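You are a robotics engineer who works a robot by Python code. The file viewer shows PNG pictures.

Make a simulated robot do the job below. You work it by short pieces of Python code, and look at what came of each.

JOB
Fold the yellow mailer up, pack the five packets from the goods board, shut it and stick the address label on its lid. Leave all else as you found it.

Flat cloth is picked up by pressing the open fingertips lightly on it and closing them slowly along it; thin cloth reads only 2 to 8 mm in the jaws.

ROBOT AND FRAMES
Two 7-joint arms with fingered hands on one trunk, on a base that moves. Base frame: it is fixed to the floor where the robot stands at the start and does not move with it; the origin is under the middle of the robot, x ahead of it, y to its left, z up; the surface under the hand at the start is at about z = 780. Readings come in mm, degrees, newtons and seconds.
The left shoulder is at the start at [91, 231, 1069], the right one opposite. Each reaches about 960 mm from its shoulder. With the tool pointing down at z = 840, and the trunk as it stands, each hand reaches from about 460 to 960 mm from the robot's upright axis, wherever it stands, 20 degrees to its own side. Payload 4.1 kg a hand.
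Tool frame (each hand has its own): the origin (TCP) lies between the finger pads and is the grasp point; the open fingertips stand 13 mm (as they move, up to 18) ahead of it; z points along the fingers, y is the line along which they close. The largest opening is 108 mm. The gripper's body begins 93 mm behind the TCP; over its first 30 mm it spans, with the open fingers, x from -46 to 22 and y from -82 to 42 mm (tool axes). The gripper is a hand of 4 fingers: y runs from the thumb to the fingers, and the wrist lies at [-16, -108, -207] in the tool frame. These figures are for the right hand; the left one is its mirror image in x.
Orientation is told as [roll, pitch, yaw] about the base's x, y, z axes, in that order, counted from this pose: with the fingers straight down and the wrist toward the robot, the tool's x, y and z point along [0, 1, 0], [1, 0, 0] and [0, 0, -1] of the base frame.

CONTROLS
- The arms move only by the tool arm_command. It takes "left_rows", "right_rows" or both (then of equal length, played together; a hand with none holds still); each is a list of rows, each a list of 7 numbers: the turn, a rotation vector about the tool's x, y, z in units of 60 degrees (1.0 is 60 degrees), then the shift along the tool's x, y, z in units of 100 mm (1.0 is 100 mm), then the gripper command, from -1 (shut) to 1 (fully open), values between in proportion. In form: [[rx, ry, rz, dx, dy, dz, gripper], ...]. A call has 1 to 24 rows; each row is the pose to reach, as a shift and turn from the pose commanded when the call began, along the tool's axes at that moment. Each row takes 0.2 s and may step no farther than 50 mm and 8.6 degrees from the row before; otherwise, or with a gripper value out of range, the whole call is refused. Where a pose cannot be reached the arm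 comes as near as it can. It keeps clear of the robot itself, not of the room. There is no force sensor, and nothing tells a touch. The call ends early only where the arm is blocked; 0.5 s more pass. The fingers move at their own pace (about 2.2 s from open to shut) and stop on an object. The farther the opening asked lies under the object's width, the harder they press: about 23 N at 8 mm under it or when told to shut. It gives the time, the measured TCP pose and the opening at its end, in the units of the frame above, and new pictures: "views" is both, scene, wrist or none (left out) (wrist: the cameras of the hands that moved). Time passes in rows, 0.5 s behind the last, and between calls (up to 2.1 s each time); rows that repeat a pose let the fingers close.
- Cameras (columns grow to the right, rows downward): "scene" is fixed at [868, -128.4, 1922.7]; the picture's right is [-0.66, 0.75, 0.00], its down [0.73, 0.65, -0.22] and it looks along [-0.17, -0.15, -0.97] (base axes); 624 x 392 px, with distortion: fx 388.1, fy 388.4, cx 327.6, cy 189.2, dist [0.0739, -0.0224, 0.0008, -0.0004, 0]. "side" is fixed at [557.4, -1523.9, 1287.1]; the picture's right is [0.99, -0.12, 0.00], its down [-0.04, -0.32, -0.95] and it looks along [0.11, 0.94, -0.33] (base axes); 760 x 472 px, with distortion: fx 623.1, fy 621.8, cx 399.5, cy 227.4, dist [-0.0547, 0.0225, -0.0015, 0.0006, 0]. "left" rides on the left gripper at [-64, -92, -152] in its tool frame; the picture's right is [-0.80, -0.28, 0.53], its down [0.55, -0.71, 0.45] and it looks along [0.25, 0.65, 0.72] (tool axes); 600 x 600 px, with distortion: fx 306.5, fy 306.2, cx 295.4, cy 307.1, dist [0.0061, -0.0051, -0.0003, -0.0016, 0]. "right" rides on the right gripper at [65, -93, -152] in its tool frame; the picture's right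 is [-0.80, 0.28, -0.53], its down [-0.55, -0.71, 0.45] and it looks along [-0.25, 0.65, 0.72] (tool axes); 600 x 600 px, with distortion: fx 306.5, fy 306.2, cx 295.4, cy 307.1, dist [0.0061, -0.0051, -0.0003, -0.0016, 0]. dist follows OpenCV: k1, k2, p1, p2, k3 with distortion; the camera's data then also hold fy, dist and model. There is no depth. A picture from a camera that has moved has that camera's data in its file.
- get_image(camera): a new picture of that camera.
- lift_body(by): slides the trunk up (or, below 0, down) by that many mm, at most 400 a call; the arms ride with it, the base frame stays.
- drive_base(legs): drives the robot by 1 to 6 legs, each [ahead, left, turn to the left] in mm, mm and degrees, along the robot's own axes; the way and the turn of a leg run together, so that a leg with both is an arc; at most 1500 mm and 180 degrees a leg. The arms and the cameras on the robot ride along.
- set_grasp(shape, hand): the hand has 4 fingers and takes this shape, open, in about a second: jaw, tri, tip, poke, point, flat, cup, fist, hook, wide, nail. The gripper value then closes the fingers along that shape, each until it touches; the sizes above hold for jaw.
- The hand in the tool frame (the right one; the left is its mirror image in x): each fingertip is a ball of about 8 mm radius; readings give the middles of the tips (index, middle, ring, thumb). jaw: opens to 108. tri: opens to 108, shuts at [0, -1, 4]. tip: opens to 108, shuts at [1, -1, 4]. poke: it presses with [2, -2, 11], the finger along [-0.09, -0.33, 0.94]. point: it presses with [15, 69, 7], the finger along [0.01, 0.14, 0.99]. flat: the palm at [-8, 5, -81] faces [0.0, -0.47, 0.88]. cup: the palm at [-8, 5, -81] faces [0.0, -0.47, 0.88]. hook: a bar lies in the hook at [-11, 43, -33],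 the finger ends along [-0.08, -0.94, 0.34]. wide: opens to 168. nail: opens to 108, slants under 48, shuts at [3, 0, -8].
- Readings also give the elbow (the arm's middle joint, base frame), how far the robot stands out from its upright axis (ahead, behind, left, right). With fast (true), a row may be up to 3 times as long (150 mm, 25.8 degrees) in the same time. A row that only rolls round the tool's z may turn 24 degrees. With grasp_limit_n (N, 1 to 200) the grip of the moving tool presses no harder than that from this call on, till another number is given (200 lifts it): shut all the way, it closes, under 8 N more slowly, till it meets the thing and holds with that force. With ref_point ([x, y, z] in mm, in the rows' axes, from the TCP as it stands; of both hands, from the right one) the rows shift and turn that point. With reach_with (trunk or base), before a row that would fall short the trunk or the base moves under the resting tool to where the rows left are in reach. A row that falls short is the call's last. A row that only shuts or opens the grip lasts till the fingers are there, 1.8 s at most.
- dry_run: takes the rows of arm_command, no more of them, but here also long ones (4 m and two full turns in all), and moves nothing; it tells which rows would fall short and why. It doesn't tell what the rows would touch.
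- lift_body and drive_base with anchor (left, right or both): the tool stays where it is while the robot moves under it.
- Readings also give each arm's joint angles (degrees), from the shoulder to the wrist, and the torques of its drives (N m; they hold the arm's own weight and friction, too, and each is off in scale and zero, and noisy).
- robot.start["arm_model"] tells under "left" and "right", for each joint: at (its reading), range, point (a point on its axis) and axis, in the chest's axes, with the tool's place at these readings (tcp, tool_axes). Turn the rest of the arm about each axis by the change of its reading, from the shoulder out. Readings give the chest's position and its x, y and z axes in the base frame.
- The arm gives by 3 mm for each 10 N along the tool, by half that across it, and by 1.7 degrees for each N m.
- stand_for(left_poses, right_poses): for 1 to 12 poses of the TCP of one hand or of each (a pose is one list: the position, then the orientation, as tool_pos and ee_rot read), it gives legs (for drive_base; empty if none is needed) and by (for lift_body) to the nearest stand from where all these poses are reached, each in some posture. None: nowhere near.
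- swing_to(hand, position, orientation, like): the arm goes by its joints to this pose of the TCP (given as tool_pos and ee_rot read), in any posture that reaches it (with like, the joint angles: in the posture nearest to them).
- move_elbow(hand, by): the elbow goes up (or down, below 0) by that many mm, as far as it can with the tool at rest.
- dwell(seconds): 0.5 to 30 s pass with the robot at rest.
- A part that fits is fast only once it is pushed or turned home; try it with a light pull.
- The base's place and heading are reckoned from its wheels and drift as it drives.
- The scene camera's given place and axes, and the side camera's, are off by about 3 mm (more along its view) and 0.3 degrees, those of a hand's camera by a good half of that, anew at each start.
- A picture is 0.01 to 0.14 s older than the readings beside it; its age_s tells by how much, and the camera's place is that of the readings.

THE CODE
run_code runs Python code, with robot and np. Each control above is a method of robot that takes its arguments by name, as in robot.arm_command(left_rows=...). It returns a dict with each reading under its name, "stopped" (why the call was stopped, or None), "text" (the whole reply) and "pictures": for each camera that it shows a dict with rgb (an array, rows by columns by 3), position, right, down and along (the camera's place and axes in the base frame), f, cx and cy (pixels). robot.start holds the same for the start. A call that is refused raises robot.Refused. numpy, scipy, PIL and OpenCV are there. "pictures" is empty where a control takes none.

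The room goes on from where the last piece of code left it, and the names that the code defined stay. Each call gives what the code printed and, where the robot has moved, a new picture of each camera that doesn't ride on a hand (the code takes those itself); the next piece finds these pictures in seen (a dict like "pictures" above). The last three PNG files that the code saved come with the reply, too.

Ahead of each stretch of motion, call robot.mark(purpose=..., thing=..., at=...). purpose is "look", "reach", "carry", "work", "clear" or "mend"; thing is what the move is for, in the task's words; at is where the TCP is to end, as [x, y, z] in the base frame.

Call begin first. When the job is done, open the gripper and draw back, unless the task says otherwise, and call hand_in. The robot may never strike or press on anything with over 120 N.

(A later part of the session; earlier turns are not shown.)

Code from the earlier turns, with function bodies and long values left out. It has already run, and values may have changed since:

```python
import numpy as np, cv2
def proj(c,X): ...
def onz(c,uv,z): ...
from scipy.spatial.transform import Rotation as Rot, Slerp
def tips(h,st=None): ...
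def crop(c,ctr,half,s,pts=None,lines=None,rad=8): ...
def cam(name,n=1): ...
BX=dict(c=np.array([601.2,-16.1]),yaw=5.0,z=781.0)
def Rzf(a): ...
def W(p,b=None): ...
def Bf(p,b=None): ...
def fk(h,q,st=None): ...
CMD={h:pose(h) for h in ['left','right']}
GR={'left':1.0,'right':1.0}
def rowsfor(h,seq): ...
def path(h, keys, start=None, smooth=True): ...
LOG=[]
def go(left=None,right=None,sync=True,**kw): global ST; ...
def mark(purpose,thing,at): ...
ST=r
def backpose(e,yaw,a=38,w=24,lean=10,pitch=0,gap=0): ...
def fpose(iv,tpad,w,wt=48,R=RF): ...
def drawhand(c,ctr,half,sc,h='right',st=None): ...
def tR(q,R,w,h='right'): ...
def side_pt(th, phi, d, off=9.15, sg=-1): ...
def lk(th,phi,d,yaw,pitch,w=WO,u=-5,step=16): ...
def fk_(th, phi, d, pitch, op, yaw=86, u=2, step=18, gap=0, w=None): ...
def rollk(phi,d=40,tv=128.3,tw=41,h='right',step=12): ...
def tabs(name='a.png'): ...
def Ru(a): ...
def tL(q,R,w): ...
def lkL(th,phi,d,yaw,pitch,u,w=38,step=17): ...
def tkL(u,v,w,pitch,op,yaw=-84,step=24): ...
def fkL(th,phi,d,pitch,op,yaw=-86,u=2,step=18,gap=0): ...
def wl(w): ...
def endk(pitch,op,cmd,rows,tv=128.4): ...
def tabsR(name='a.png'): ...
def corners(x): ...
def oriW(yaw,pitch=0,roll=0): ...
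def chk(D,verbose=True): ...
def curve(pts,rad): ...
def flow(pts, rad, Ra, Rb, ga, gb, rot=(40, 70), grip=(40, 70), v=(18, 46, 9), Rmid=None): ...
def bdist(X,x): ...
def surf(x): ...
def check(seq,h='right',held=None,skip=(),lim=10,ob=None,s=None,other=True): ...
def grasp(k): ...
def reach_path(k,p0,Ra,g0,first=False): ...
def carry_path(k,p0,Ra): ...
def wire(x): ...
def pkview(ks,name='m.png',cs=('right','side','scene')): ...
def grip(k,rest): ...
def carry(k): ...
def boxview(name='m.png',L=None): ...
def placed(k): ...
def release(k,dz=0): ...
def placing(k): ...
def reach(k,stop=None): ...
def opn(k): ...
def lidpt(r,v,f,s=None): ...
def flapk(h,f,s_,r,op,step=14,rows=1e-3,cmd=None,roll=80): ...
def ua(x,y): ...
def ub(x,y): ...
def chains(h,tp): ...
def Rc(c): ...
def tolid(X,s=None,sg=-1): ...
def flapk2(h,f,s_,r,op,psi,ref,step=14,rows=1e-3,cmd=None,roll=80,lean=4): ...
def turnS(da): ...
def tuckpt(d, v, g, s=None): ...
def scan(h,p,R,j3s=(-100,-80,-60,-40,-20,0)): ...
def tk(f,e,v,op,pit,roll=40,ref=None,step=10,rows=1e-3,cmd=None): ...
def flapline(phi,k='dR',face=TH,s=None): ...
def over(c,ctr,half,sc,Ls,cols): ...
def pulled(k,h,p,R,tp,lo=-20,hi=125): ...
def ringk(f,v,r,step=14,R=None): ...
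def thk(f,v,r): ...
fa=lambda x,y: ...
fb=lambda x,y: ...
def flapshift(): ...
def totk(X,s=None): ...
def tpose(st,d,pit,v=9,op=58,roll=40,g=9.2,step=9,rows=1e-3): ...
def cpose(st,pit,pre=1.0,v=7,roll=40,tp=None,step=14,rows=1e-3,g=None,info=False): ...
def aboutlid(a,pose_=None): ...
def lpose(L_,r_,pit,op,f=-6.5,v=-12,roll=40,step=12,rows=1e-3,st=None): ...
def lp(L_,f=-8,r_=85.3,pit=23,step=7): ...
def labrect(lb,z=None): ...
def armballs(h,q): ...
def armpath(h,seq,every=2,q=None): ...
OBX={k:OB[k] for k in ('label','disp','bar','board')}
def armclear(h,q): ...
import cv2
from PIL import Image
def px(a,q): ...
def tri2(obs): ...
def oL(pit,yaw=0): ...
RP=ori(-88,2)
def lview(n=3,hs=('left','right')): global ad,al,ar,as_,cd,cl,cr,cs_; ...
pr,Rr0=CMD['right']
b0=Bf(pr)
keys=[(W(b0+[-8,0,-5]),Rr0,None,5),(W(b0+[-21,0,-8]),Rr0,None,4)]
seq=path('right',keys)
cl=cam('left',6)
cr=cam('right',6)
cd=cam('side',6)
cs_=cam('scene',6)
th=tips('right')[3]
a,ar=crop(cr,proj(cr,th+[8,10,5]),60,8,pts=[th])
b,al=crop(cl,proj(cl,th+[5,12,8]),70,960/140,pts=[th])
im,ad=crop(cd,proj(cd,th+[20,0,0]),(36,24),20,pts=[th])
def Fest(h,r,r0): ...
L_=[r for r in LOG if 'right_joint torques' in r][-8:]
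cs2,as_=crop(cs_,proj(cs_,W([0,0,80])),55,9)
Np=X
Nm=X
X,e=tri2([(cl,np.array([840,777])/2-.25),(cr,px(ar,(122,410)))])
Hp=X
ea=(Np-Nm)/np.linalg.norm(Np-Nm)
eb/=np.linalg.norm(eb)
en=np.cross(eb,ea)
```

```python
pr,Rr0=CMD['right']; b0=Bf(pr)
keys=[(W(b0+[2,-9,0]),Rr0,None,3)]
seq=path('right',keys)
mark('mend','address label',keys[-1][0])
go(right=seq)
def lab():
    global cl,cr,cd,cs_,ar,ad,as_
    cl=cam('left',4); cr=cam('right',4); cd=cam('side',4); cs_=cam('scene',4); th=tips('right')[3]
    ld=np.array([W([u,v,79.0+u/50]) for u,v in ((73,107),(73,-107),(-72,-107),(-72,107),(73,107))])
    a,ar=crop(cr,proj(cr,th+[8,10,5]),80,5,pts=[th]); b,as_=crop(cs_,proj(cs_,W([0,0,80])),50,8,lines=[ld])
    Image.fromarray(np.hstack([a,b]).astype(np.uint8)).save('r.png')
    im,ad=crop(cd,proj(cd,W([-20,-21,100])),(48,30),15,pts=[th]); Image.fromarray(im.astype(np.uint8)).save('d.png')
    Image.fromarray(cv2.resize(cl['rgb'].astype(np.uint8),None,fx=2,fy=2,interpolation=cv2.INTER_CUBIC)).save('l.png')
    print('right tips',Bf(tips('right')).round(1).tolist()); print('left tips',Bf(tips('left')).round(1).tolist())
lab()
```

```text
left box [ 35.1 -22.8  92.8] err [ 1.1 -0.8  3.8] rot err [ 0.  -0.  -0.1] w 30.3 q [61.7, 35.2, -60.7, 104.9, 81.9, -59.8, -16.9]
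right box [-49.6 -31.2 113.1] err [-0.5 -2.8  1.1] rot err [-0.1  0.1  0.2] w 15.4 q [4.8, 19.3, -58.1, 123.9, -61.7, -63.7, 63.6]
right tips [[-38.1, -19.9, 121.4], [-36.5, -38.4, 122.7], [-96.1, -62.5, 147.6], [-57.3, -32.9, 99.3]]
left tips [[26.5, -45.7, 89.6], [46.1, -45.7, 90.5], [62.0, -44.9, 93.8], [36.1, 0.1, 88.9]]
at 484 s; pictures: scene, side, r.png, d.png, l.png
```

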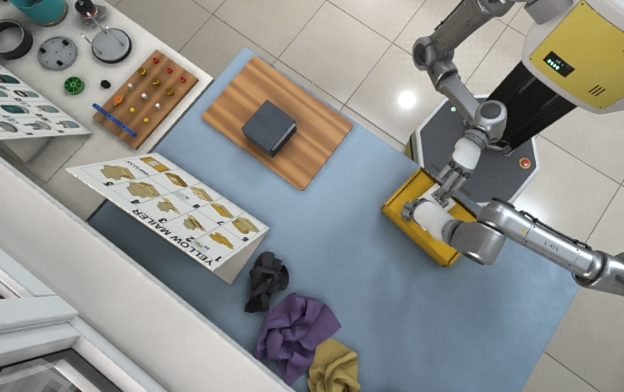

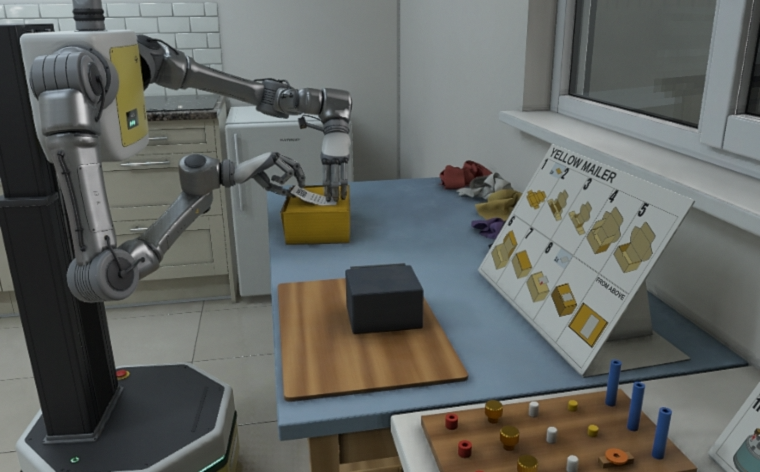

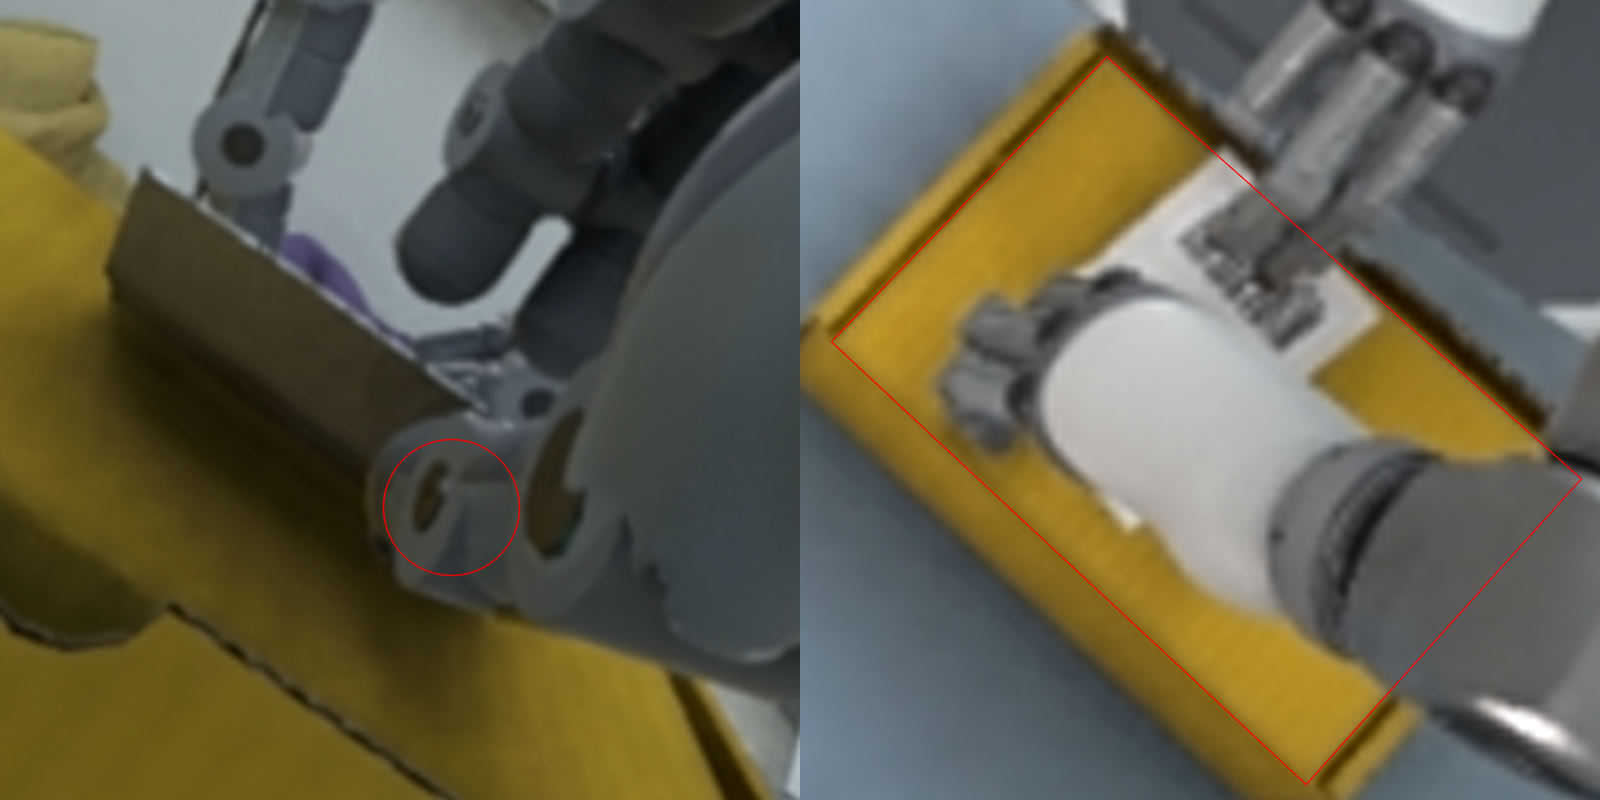

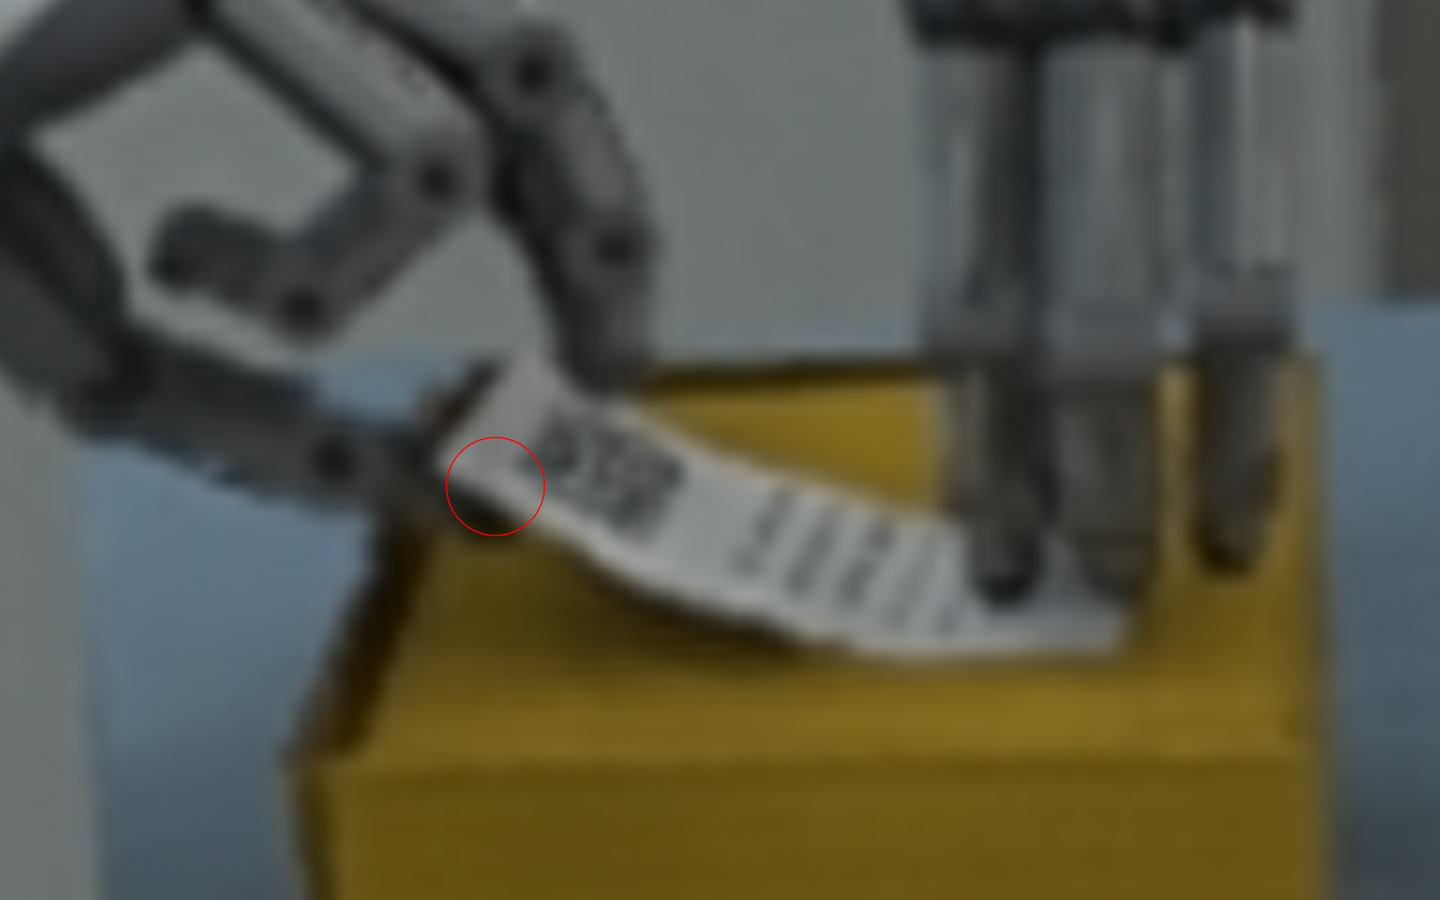

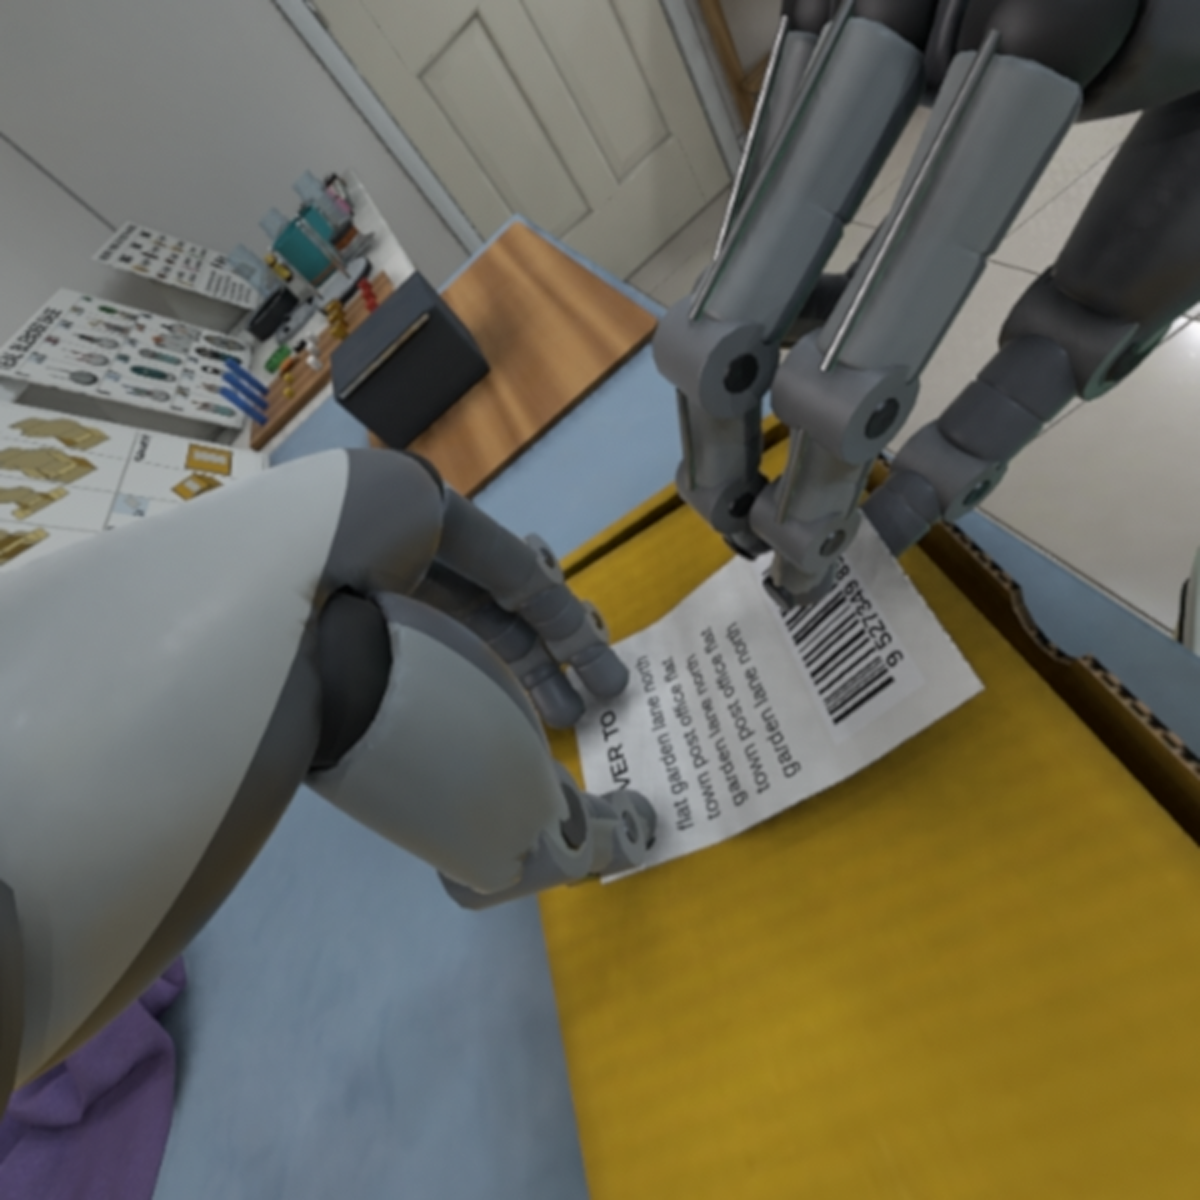

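```python
pr,Rr0=CMD['right']; tt=np.array([0.,-17,3]); t0=Bf(pr+Rr0@tt); print(t0)
def pit(d): return Rzf(BX['yaw'])@Rot.from_euler('y',d,degrees=True).as_matrix()@Rzf(-BX['yaw'])@Rr0
keys=[]
for dt,d,st in (([-0.5,2,-5.5],0,3),([-3.5,2,-4.5],15,3),([-8,2,-5],22,4),([-17,2,-5],24,5)):
    R=pit(d); keys.append((W(t0+dt)-R@tt,R,None,st))
seq=path('right',keys); print(len(seq))
print(check(seq,'right',lim=40,ob=OBX)); armpath('right',seq,3)
mark('clear','address label',keys[-1][0])
go(right=seq)
lab()
```

```text
[-57.6  -30.29  97.09]
7
{'F': (7.0, 1, 'thumb2.2'), 'L': (7.6, 1, 'thumb3.0'), 'T': (9.3, 5, 'thumb3.0'), 'left': (32.5, 3.5, 'ring1.2')}
0 [491.0, -44.0, 890.0] [5, 19, -58, 123, -62, -63, 65] e0 wrist [265.0, -74.0, 942.0] table 133(41) box 93 board 283
3 [492.0, -43.0, 886.0] [8, 15, -56, 129, -44, -76, 52] e0 wrist [284.0, -74.0, 989.0] table 154(41) box 100 board 266
6 [480.0, -43.0, 883.0] [11, 12, -54, 133, -34, -88, 46] e0 wrist [294.0, -75.0, 1021.0] table 170(41) box 112 board 256
left box [ 35.3 -22.3  92.8] err [ 1.3 -0.3  3.8] rot err [-0.  -0.1 -0.1] w 32.0 q [61.7, 35.2, -60.7, 104.9, 81.8, -59.8, -16.9]
right box [-61.5 -28.2 103.1] err [-0.7 -1.9  0.8] rot err [ 0.1 -0.2  0.1] w 15.5 q [11.0, 12.5, -55.1, 133.2, -34.0, -88.0, 46.4]
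right tips [[-47.5, -17.0, 106.1], [-45.6, -35.5, 106.7], [-90.2, -59.7, 153.3], [-74.1, -29.9, 93.5]]
left tips [[26.7, -45.2, 89.6], [46.3, -45.2, 90.5], [62.2, -44.4, 93.8], [36.9, 1.4, 89.1]]
at 485 s; pictures: scene, side, r.png, d.png, l.png
```

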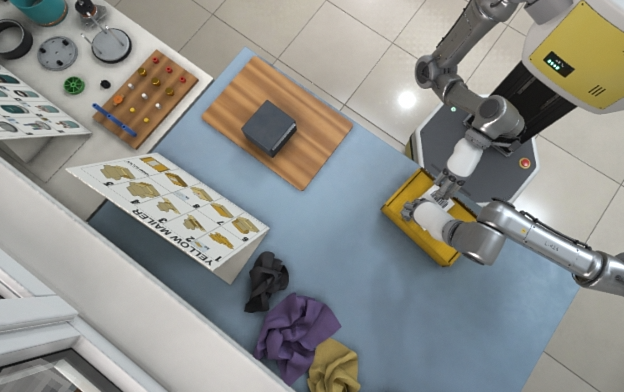

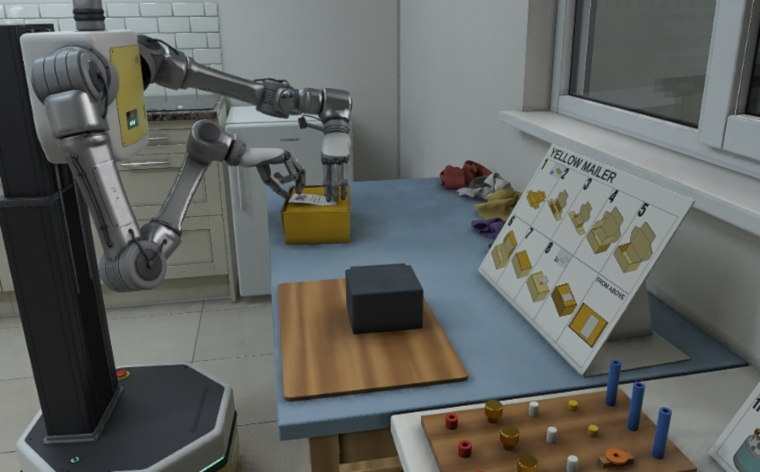

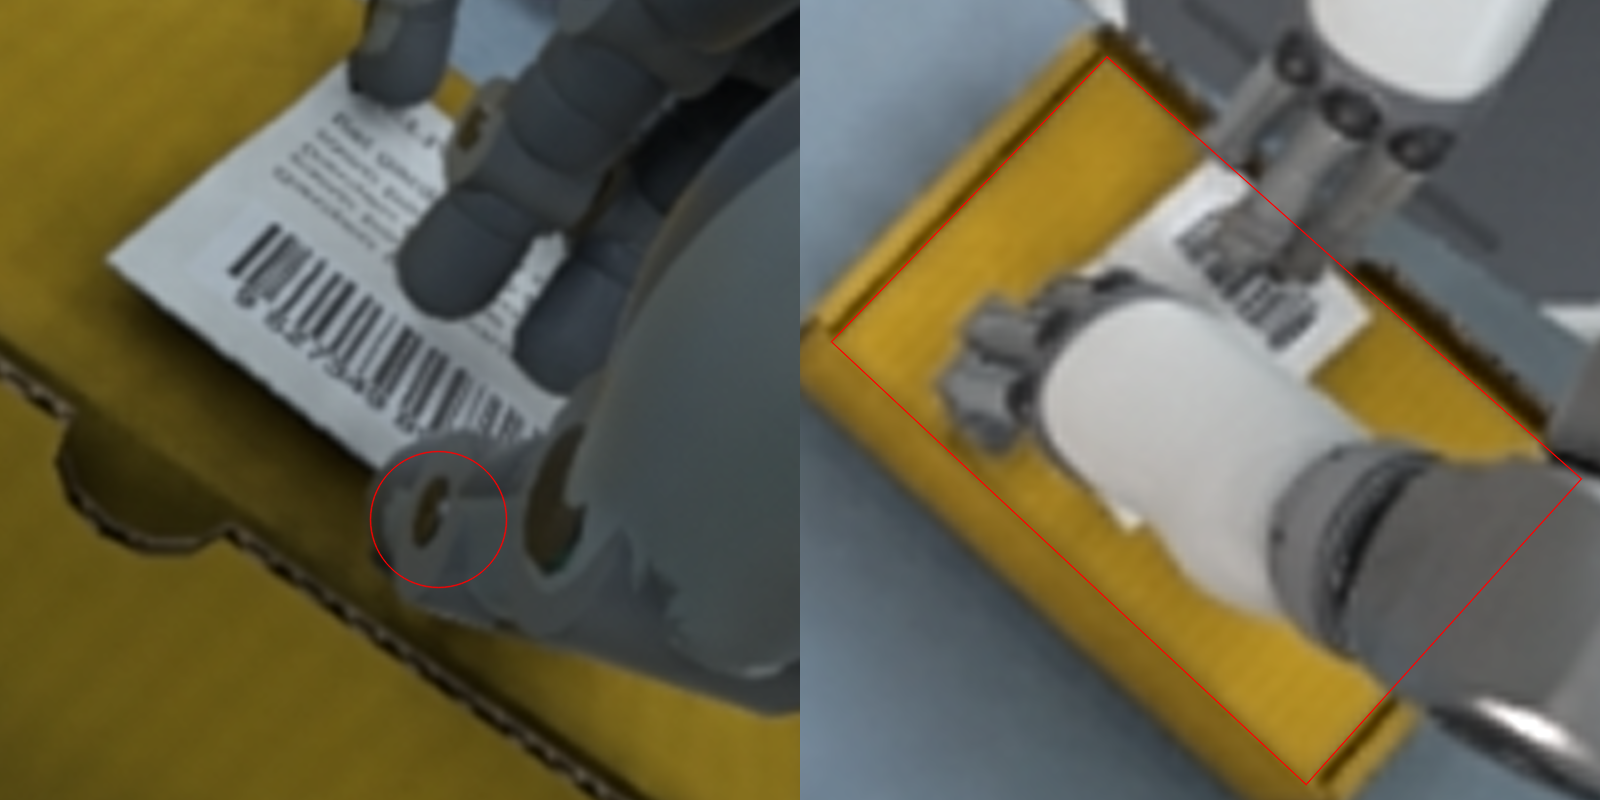

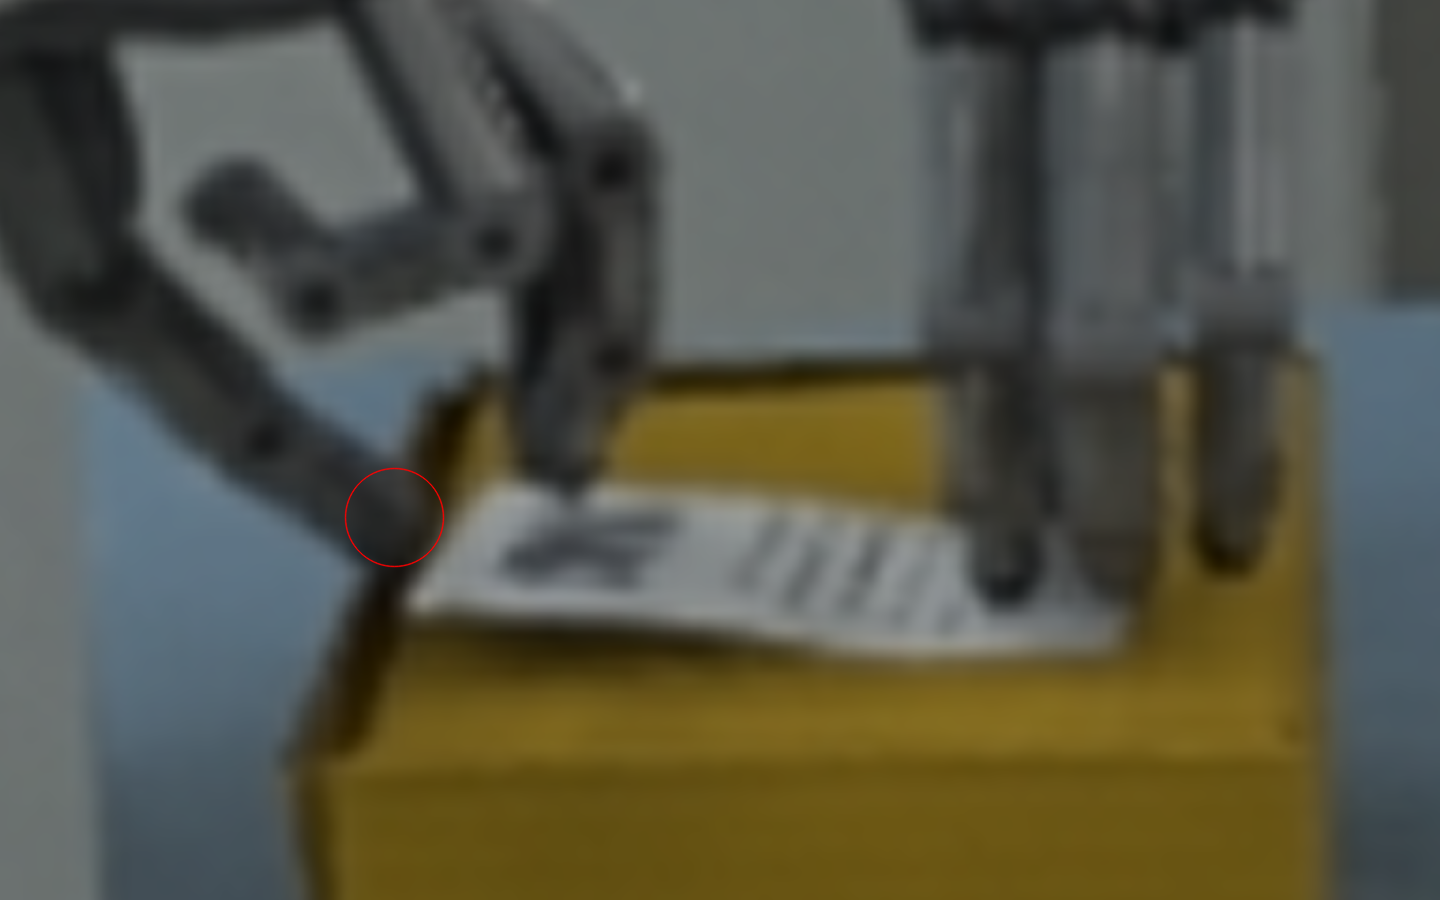

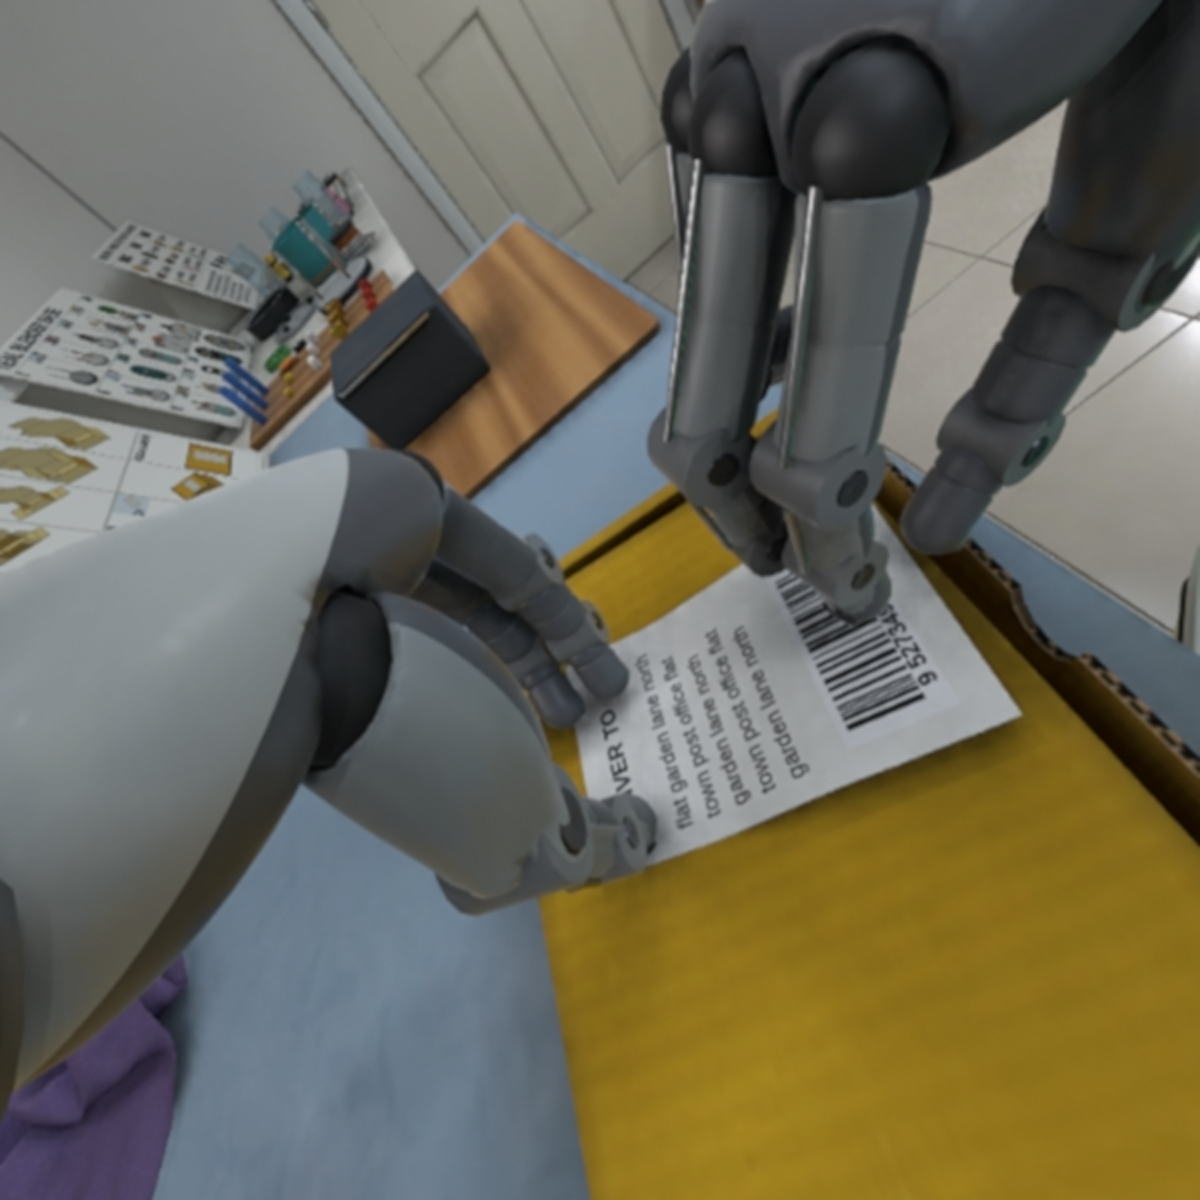

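```python
X,e=tri2([(cl,np.array([1022,714])/2-.25),(cr,px(ar,(106,259))),(cs_,px(as_,(572,317)))]); Np=X; print('near+',Bf(X).round(1),e)
X,e=tri2([(cs_,px(as_,(415,155))),(cd,px(ad,(405,605)))]); Nm=X; print('near-',Bf(X).round(1),e)
for n,c,q,w_ in (('far+ left',cl,np.array([602,882])/2-.25,81),('far edge left',cl,np.array([576,728])/2-.25,81),('lid front',cl,np.array([1055,694])/2-.25,77),('lid front',cl,np.array([935,560])/2-.25,77),('lid front',cl,np.array([1198,845])/2-.25,77),('far- side',cd,px(ad,(1122,647)),81)):
    print(n,Bf(onz(c,q,781+w_)).round(1))
pr,Rr0=CMD['right']; b0=Bf(pr)
Pend=np.array([470,-250,1010.]); Rend=oriW(0,25)
seqR=flow([pr,W(b0+[-14,-4,45]),Pend],50,Rr0,Rend,GR['right'],1.0,rot=(20,10),grip=(35,5),v=(10,42,10))
print(len(seqR),check(seqR,'right',lim=40,ob=OBX)); armpath('right',seqR,3)
```

```text
near+ [-61.7  19.9  86.6] [1.3, 0.9, 0.6]
near- [-69.3 -56.3  86. ] [0.9, 0.9]
far+ left [50.9 10.6 81. ]
far edge left [ 46.3 -39.3  81. ]
lid front [-71.2  17.3  77. ]
lid front [-72.2 -28.8  77. ]
lid front [-71.6  53.4  77. ]
far- side [ 44.2 -70.2  81. ]
12 {'F': (20.0, -0.5, 'thumb3.0'), 'L': (23.0, -0.5, 'thumb3.0'), 'T': (23.9, -0.5, 'thumb3.0')}
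0 [476.0, -45.0, 898.0] [12, 11, -54, 135, -34, -90, 44] e0 wrist [289.0, -77.0, 1036.0] table 185(41) box 126 board 250
3 [467.0, -91.0, 946.0] [11, 6, -46, 144, -31, -98, 30] e0 wrist [281.0, -118.0, 1086.0] table 203(46) box 172 board 263
4 [467.0, -113.0, 955.0] [-1, -23, -31, 144, -35, -87, -4] e2 wrist [282.0, -135.0, 1095.0] table 244(41) box 178 board 337
5 [468.0, -134.0, 964.0] [3, -23, -27, 144, -36, -90, -5] e12 wrist [289.0, -143.0, 1104.0] table 231(46) box 184 board 334
6 [468.0, -156.0, 972.0] [8, -23, -23, 144, -36, -93, -7] e20 wrist [297.0, -152.0, 1116.0] table 217(46) box 191 board 332
7 [469.0, -177.0, 981.0] [13, -23, -18, 144, -36, -98, -9] e28 wrist [307.0, -165.0, 1129.0] table 203(46) box 199 board 330
8 [469.0, -199.0, 989.0] [19, -23, -11, 144, -35, -103, -13] e34 wrist [317.0, -182.0, 1145.0] table 174(47) box 178 board 329
9 [469.0, -220.0, 998.0] [27, -23, -2, 144, -33, -109, -18] e38 wrist [327.0, -206.0, 1162.0] table 145(47) box 159 board 324
10 [470.0, -238.0, 1005.0] [34, -23, 8, 144, -31, -114, -24] e40 wrist [334.0, -231.0, 1176.0] table 127(47) box 132 board 312
11 [470.0, -250.0, 1010.0] [37, -23, 13, 144, -31, -115, -27] e41 wrist [336.0, -244.0, 1181.0] table 122(47) box 120 board 309
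at 485 s; pictures: none, as the robot has not moved
```

```python
Pend=np.array([585,-275,975.]); Rend=oriW(0,32)
seqR=flow([pr,W(b0+[-6,-6,42]),[510,-170,955],Pend],45,Rr0,Rend,GR['right'],0.6,rot=(5,10),grip=(40,5),v=(10,42,10))
print(len(seqR),check(seqR,'right',lim=40,ob=OBX)); armpath('right',seqR,2)
print(robot.dry_run(right_rows=rowsfor('right',seqR))['text'][:300])
```

```text
11 {'F': (20.1, -0.5, 'thumb3.0'), 'L': (22.4, 0, 'thumb3.0'), 'T': (23.4, 0, 'thumb3.0'), 'left': (31.8, 2.5, 'index2.0')}
0 [478.0, -46.0, 897.0] [12, 11, -54, 134, -34, -90, 44] e0 wrist [292.0, -77.0, 1035.0] table 184(41) box 124 board 249
2 [485.0, -85.0, 934.0] [12, 11, -47, 140, -30, -93, 37] e0 wrist [295.0, -114.0, 1068.0] table 194(46) box 151 board 245
4 [504.0, -148.0, 949.0] [10, 13, -35, 144, -22, -90, 31] e0 wrist [310.0, -172.0, 1078.0] table 196(46) box 159 board 247
6 [535.0, -205.0, 962.0] [10, 14, -22, 143, -12, -86, 26] e0 wrist [338.0, -226.0, 1086.0] table 189(46) box 176 board 229
8 [567.0, -250.0, 970.0] [12, 18, -14, 140, -5, -82, 24] e0 wrist [367.0, -268.0, 1090.0] table 179(46) box 172 board 204
10 [585.0, -275.0, 975.0] [13, 20, -10, 137, 0, -79, 23] e0 wrist [384.0, -291.0, 1093.0] table 175(46) box 176 board 192
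every row is in reach
right fingertips at the last pose, as now bent (base frame): [[599.0, -267.0, 980.0], [599.0, -286.0, 980.0], [546.0, -303.0, 1023.0], [572.0, -276.0, 964.0]]
at 485 s; pictures: scene, side
```

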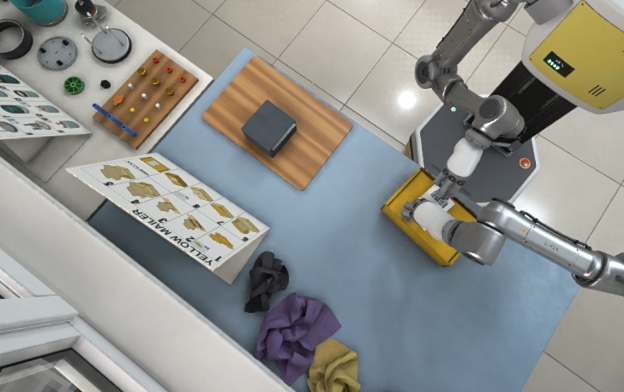

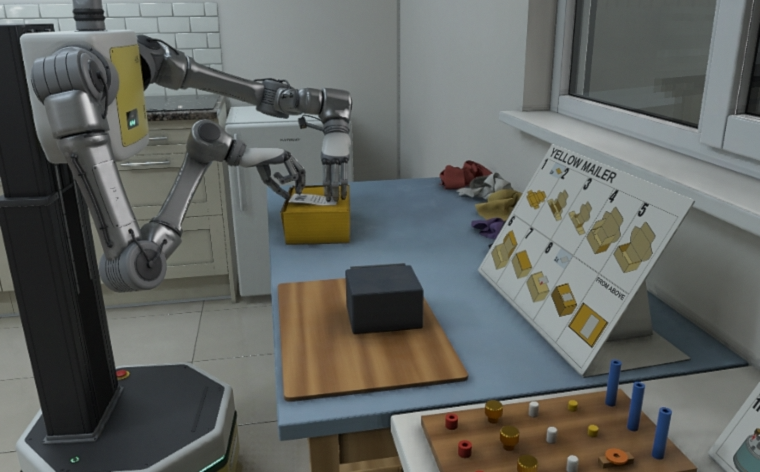

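```python
Pend=np.array([600,-285,970.]); Rend=oriW(0,32)
seqR=flow([pr,W(b0+[-4,-6,40]),[520,-175,945],Pend],45,Rr0,Rend,GR['right'],1.0,rot=(5,10),grip=(50,2),v=(10,42,10))
print(len(seqR),check(seqR,'right',lim=40,ob=OBX))
mark('clear','address label',Pend)
go(right=seqR)
P=W([32,-22,103])
mark('reach','address label',W([-11,-24.5,88]))
go(left=path('left',[(W([34,-22,95]),RP,None,4),(P,RP,None,6)]))
def lab2():
    global cl,cr,cd,cs_,ar,ad,as_
    cl=cam('left',4); cr=cam('right',4); cd=cam('side',4); cs_=cam('scene',4)
    ld=np.array([W([u,v,79.0+u/50]) for u,v in ((73,107),(73,-107),(-72,-107),(-72,107),(73,107))])
    b,as_=crop(cs_,proj(cs_,W([0,0,80])),55,8,lines=[ld]); Image.fromarray(b.astype(np.uint8)).save('s.png')
    im,ad=crop(cd,proj(cd,W([-5,-21,85])),(48,30),15); Image.fromarray(im.astype(np.uint8)).save('d.png')
    Image.fromarray(cv2.resize(cl['rgb'].astype(np.uint8),None,fx=2,fy=2,interpolation=cv2.INTER_CUBIC)).save('l.png')
    print('left tips',Bf(tips('left')).round(1).tolist(),ST['left_joint torques'])
lab2()
```

```text
13 {'F': (20.2, 0, 'thumb3.0'), 'L': (22.2, 0, 'thumb3.0'), 'T': (23.2, -0.5, 'thumb3.0'), 'left': (27.2, 2.5, 'index2.0')}
left box [ 35.8 -22.2  92.7] err [ 1.8 -0.2  3.7] rot err [ 0.  0. -0.] w 31.6 q [61.7, 35.3, -60.7, 105.0, 81.8, -59.9, -16.8]
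right box [  71.3 -262.9  188. ] err [-1.  -1.3 -1. ] rot err [0.1 0.2 0.2] w 103.8 q [13.2, 34.8, -16.8, 134.9, 1.3, -73.8, 39.1]
left box [ 32.6 -22.3 104.1] err [ 0.6 -0.3  1.1] rot err [-0.2  0.  -0. ] w 30.7 q [62.1, 35.9, -60.0, 106.3, 82.2, -60.3, -15.9]
right box [  71.2 -262.8  187.6] err [-1.1 -1.2 -1.4] rot err [0.1 0.2 0.2] w 104.8 q [13.1, 34.8, -16.8, 135.1, 1.3, -73.9, 39.2]
left tips [[24.0, -45.3, 101.0], [43.7, -45.3, 101.9], [59.5, -44.4, 105.2], [32.7, 1.7, 100.1]] [23.09, 4.75, 9.35, 1.77, -0.33, 0.25, -0.51]
at 490 s; pictures: scene, side, s.png, d.png, l.png
```

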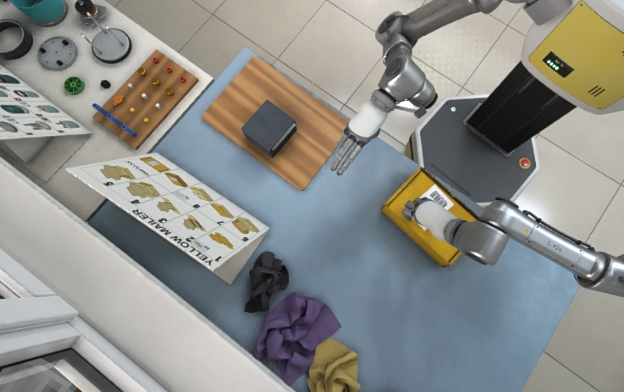

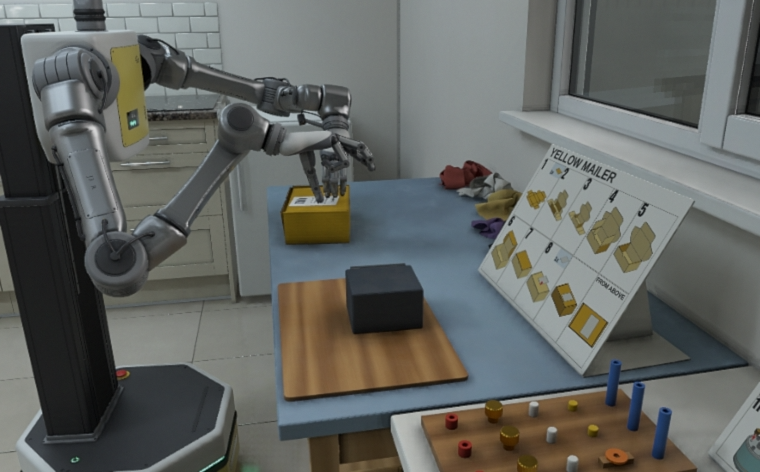

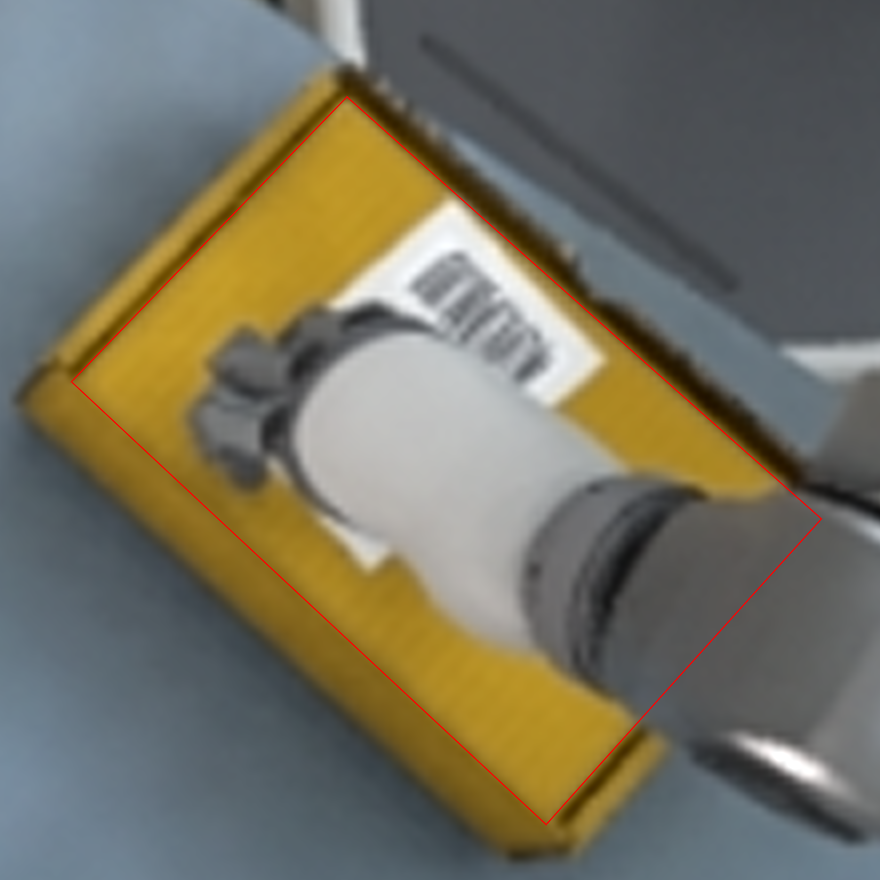

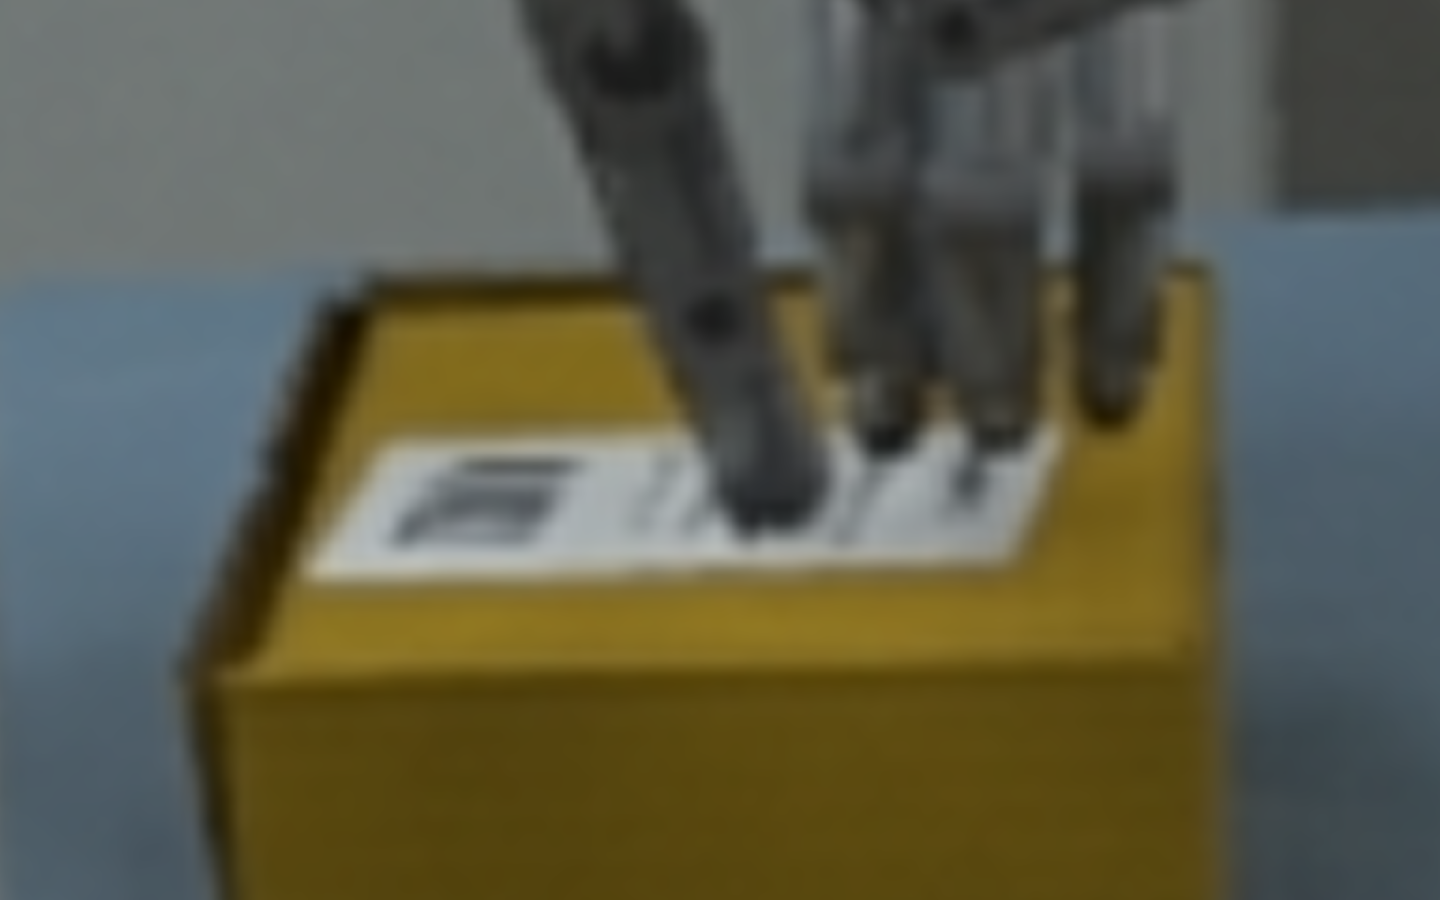

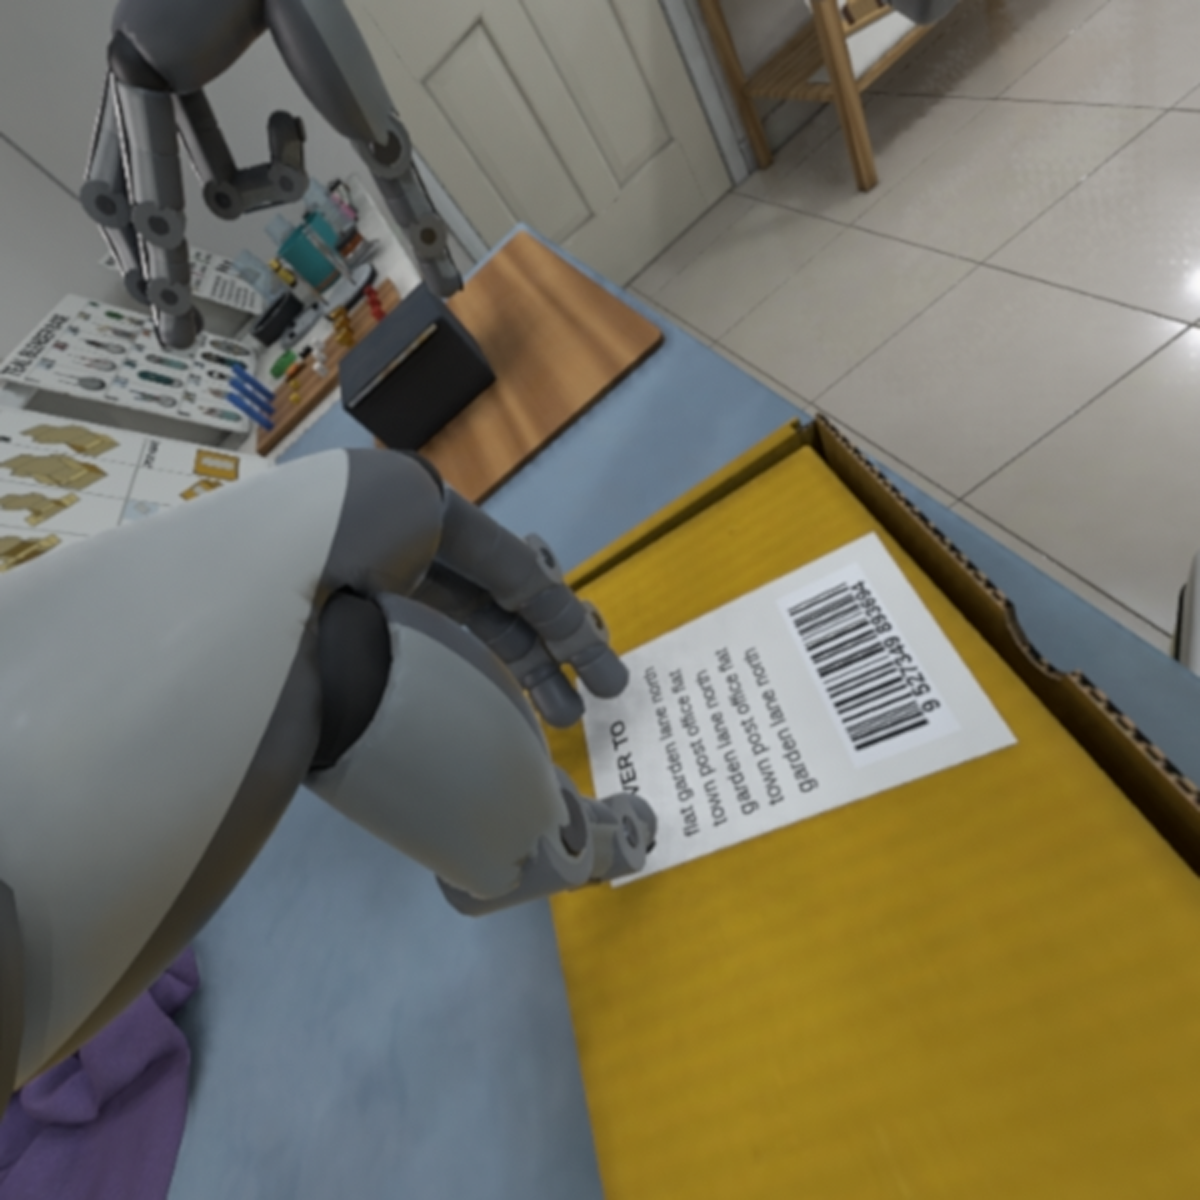

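```python
Pm=W([-11,-24.5,88]); pl,_=CMD['left']
seq=flow([pl,W([-11,-24.5,104]),W([-11,-24.5,95])],8,RP,RP,GR['left'],GR['left'],v=(14,22,6))+path('left',[(Pm,RP,None,3.6)],start=(W([-11,-24.5,95]),RP,GR['left']))
seq+=[seq[-1]]
print([Bf(s[0]).round(0).tolist() for s in seq])
mark('work','address label',Pm)
r0_=ST
go(left=seq); print(Fest('left',ST,r0_))
lab2()
```

```text
[[17.0, -23.0, 103.0], [2.0, -24.0, 104.0], [-9.0, -24.0, 102.0], [-11.0, -24.0, 95.0], [-11.0, -24.0, 92.0], [-11.0, -24.0, 88.0], [-11.0, -24.0, 88.0]]
left box [-10.1 -24.5  91.7] err [0.9 0.  3.7] rot err [-0.  -0.2 -0. ] w 30.8 q [59.0, 37.3, -61.6, 114.3, 76.2, -59.7, -9.5]
right box [  70.8 -262.5  188. ] err [-1.6 -0.9 -1. ] rot err [0.1 0.2 0.2] w 104.8 q [13.1, 34.7, -16.8, 135.0, 1.2, -73.8, 39.2]
[ 0.1  4.4 14.9]
left tips [[-18.6, -47.4, 88.5], [1.0, -47.4, 89.4], [16.9, -46.6, 92.8], [-8.9, -0.7, 87.8]] [16.57, 2.88, 3.63, 0.41, 0.14, -0.35, -0.5]
at 492 s; pictures: scene, side, s.png, d.png, l.png
```

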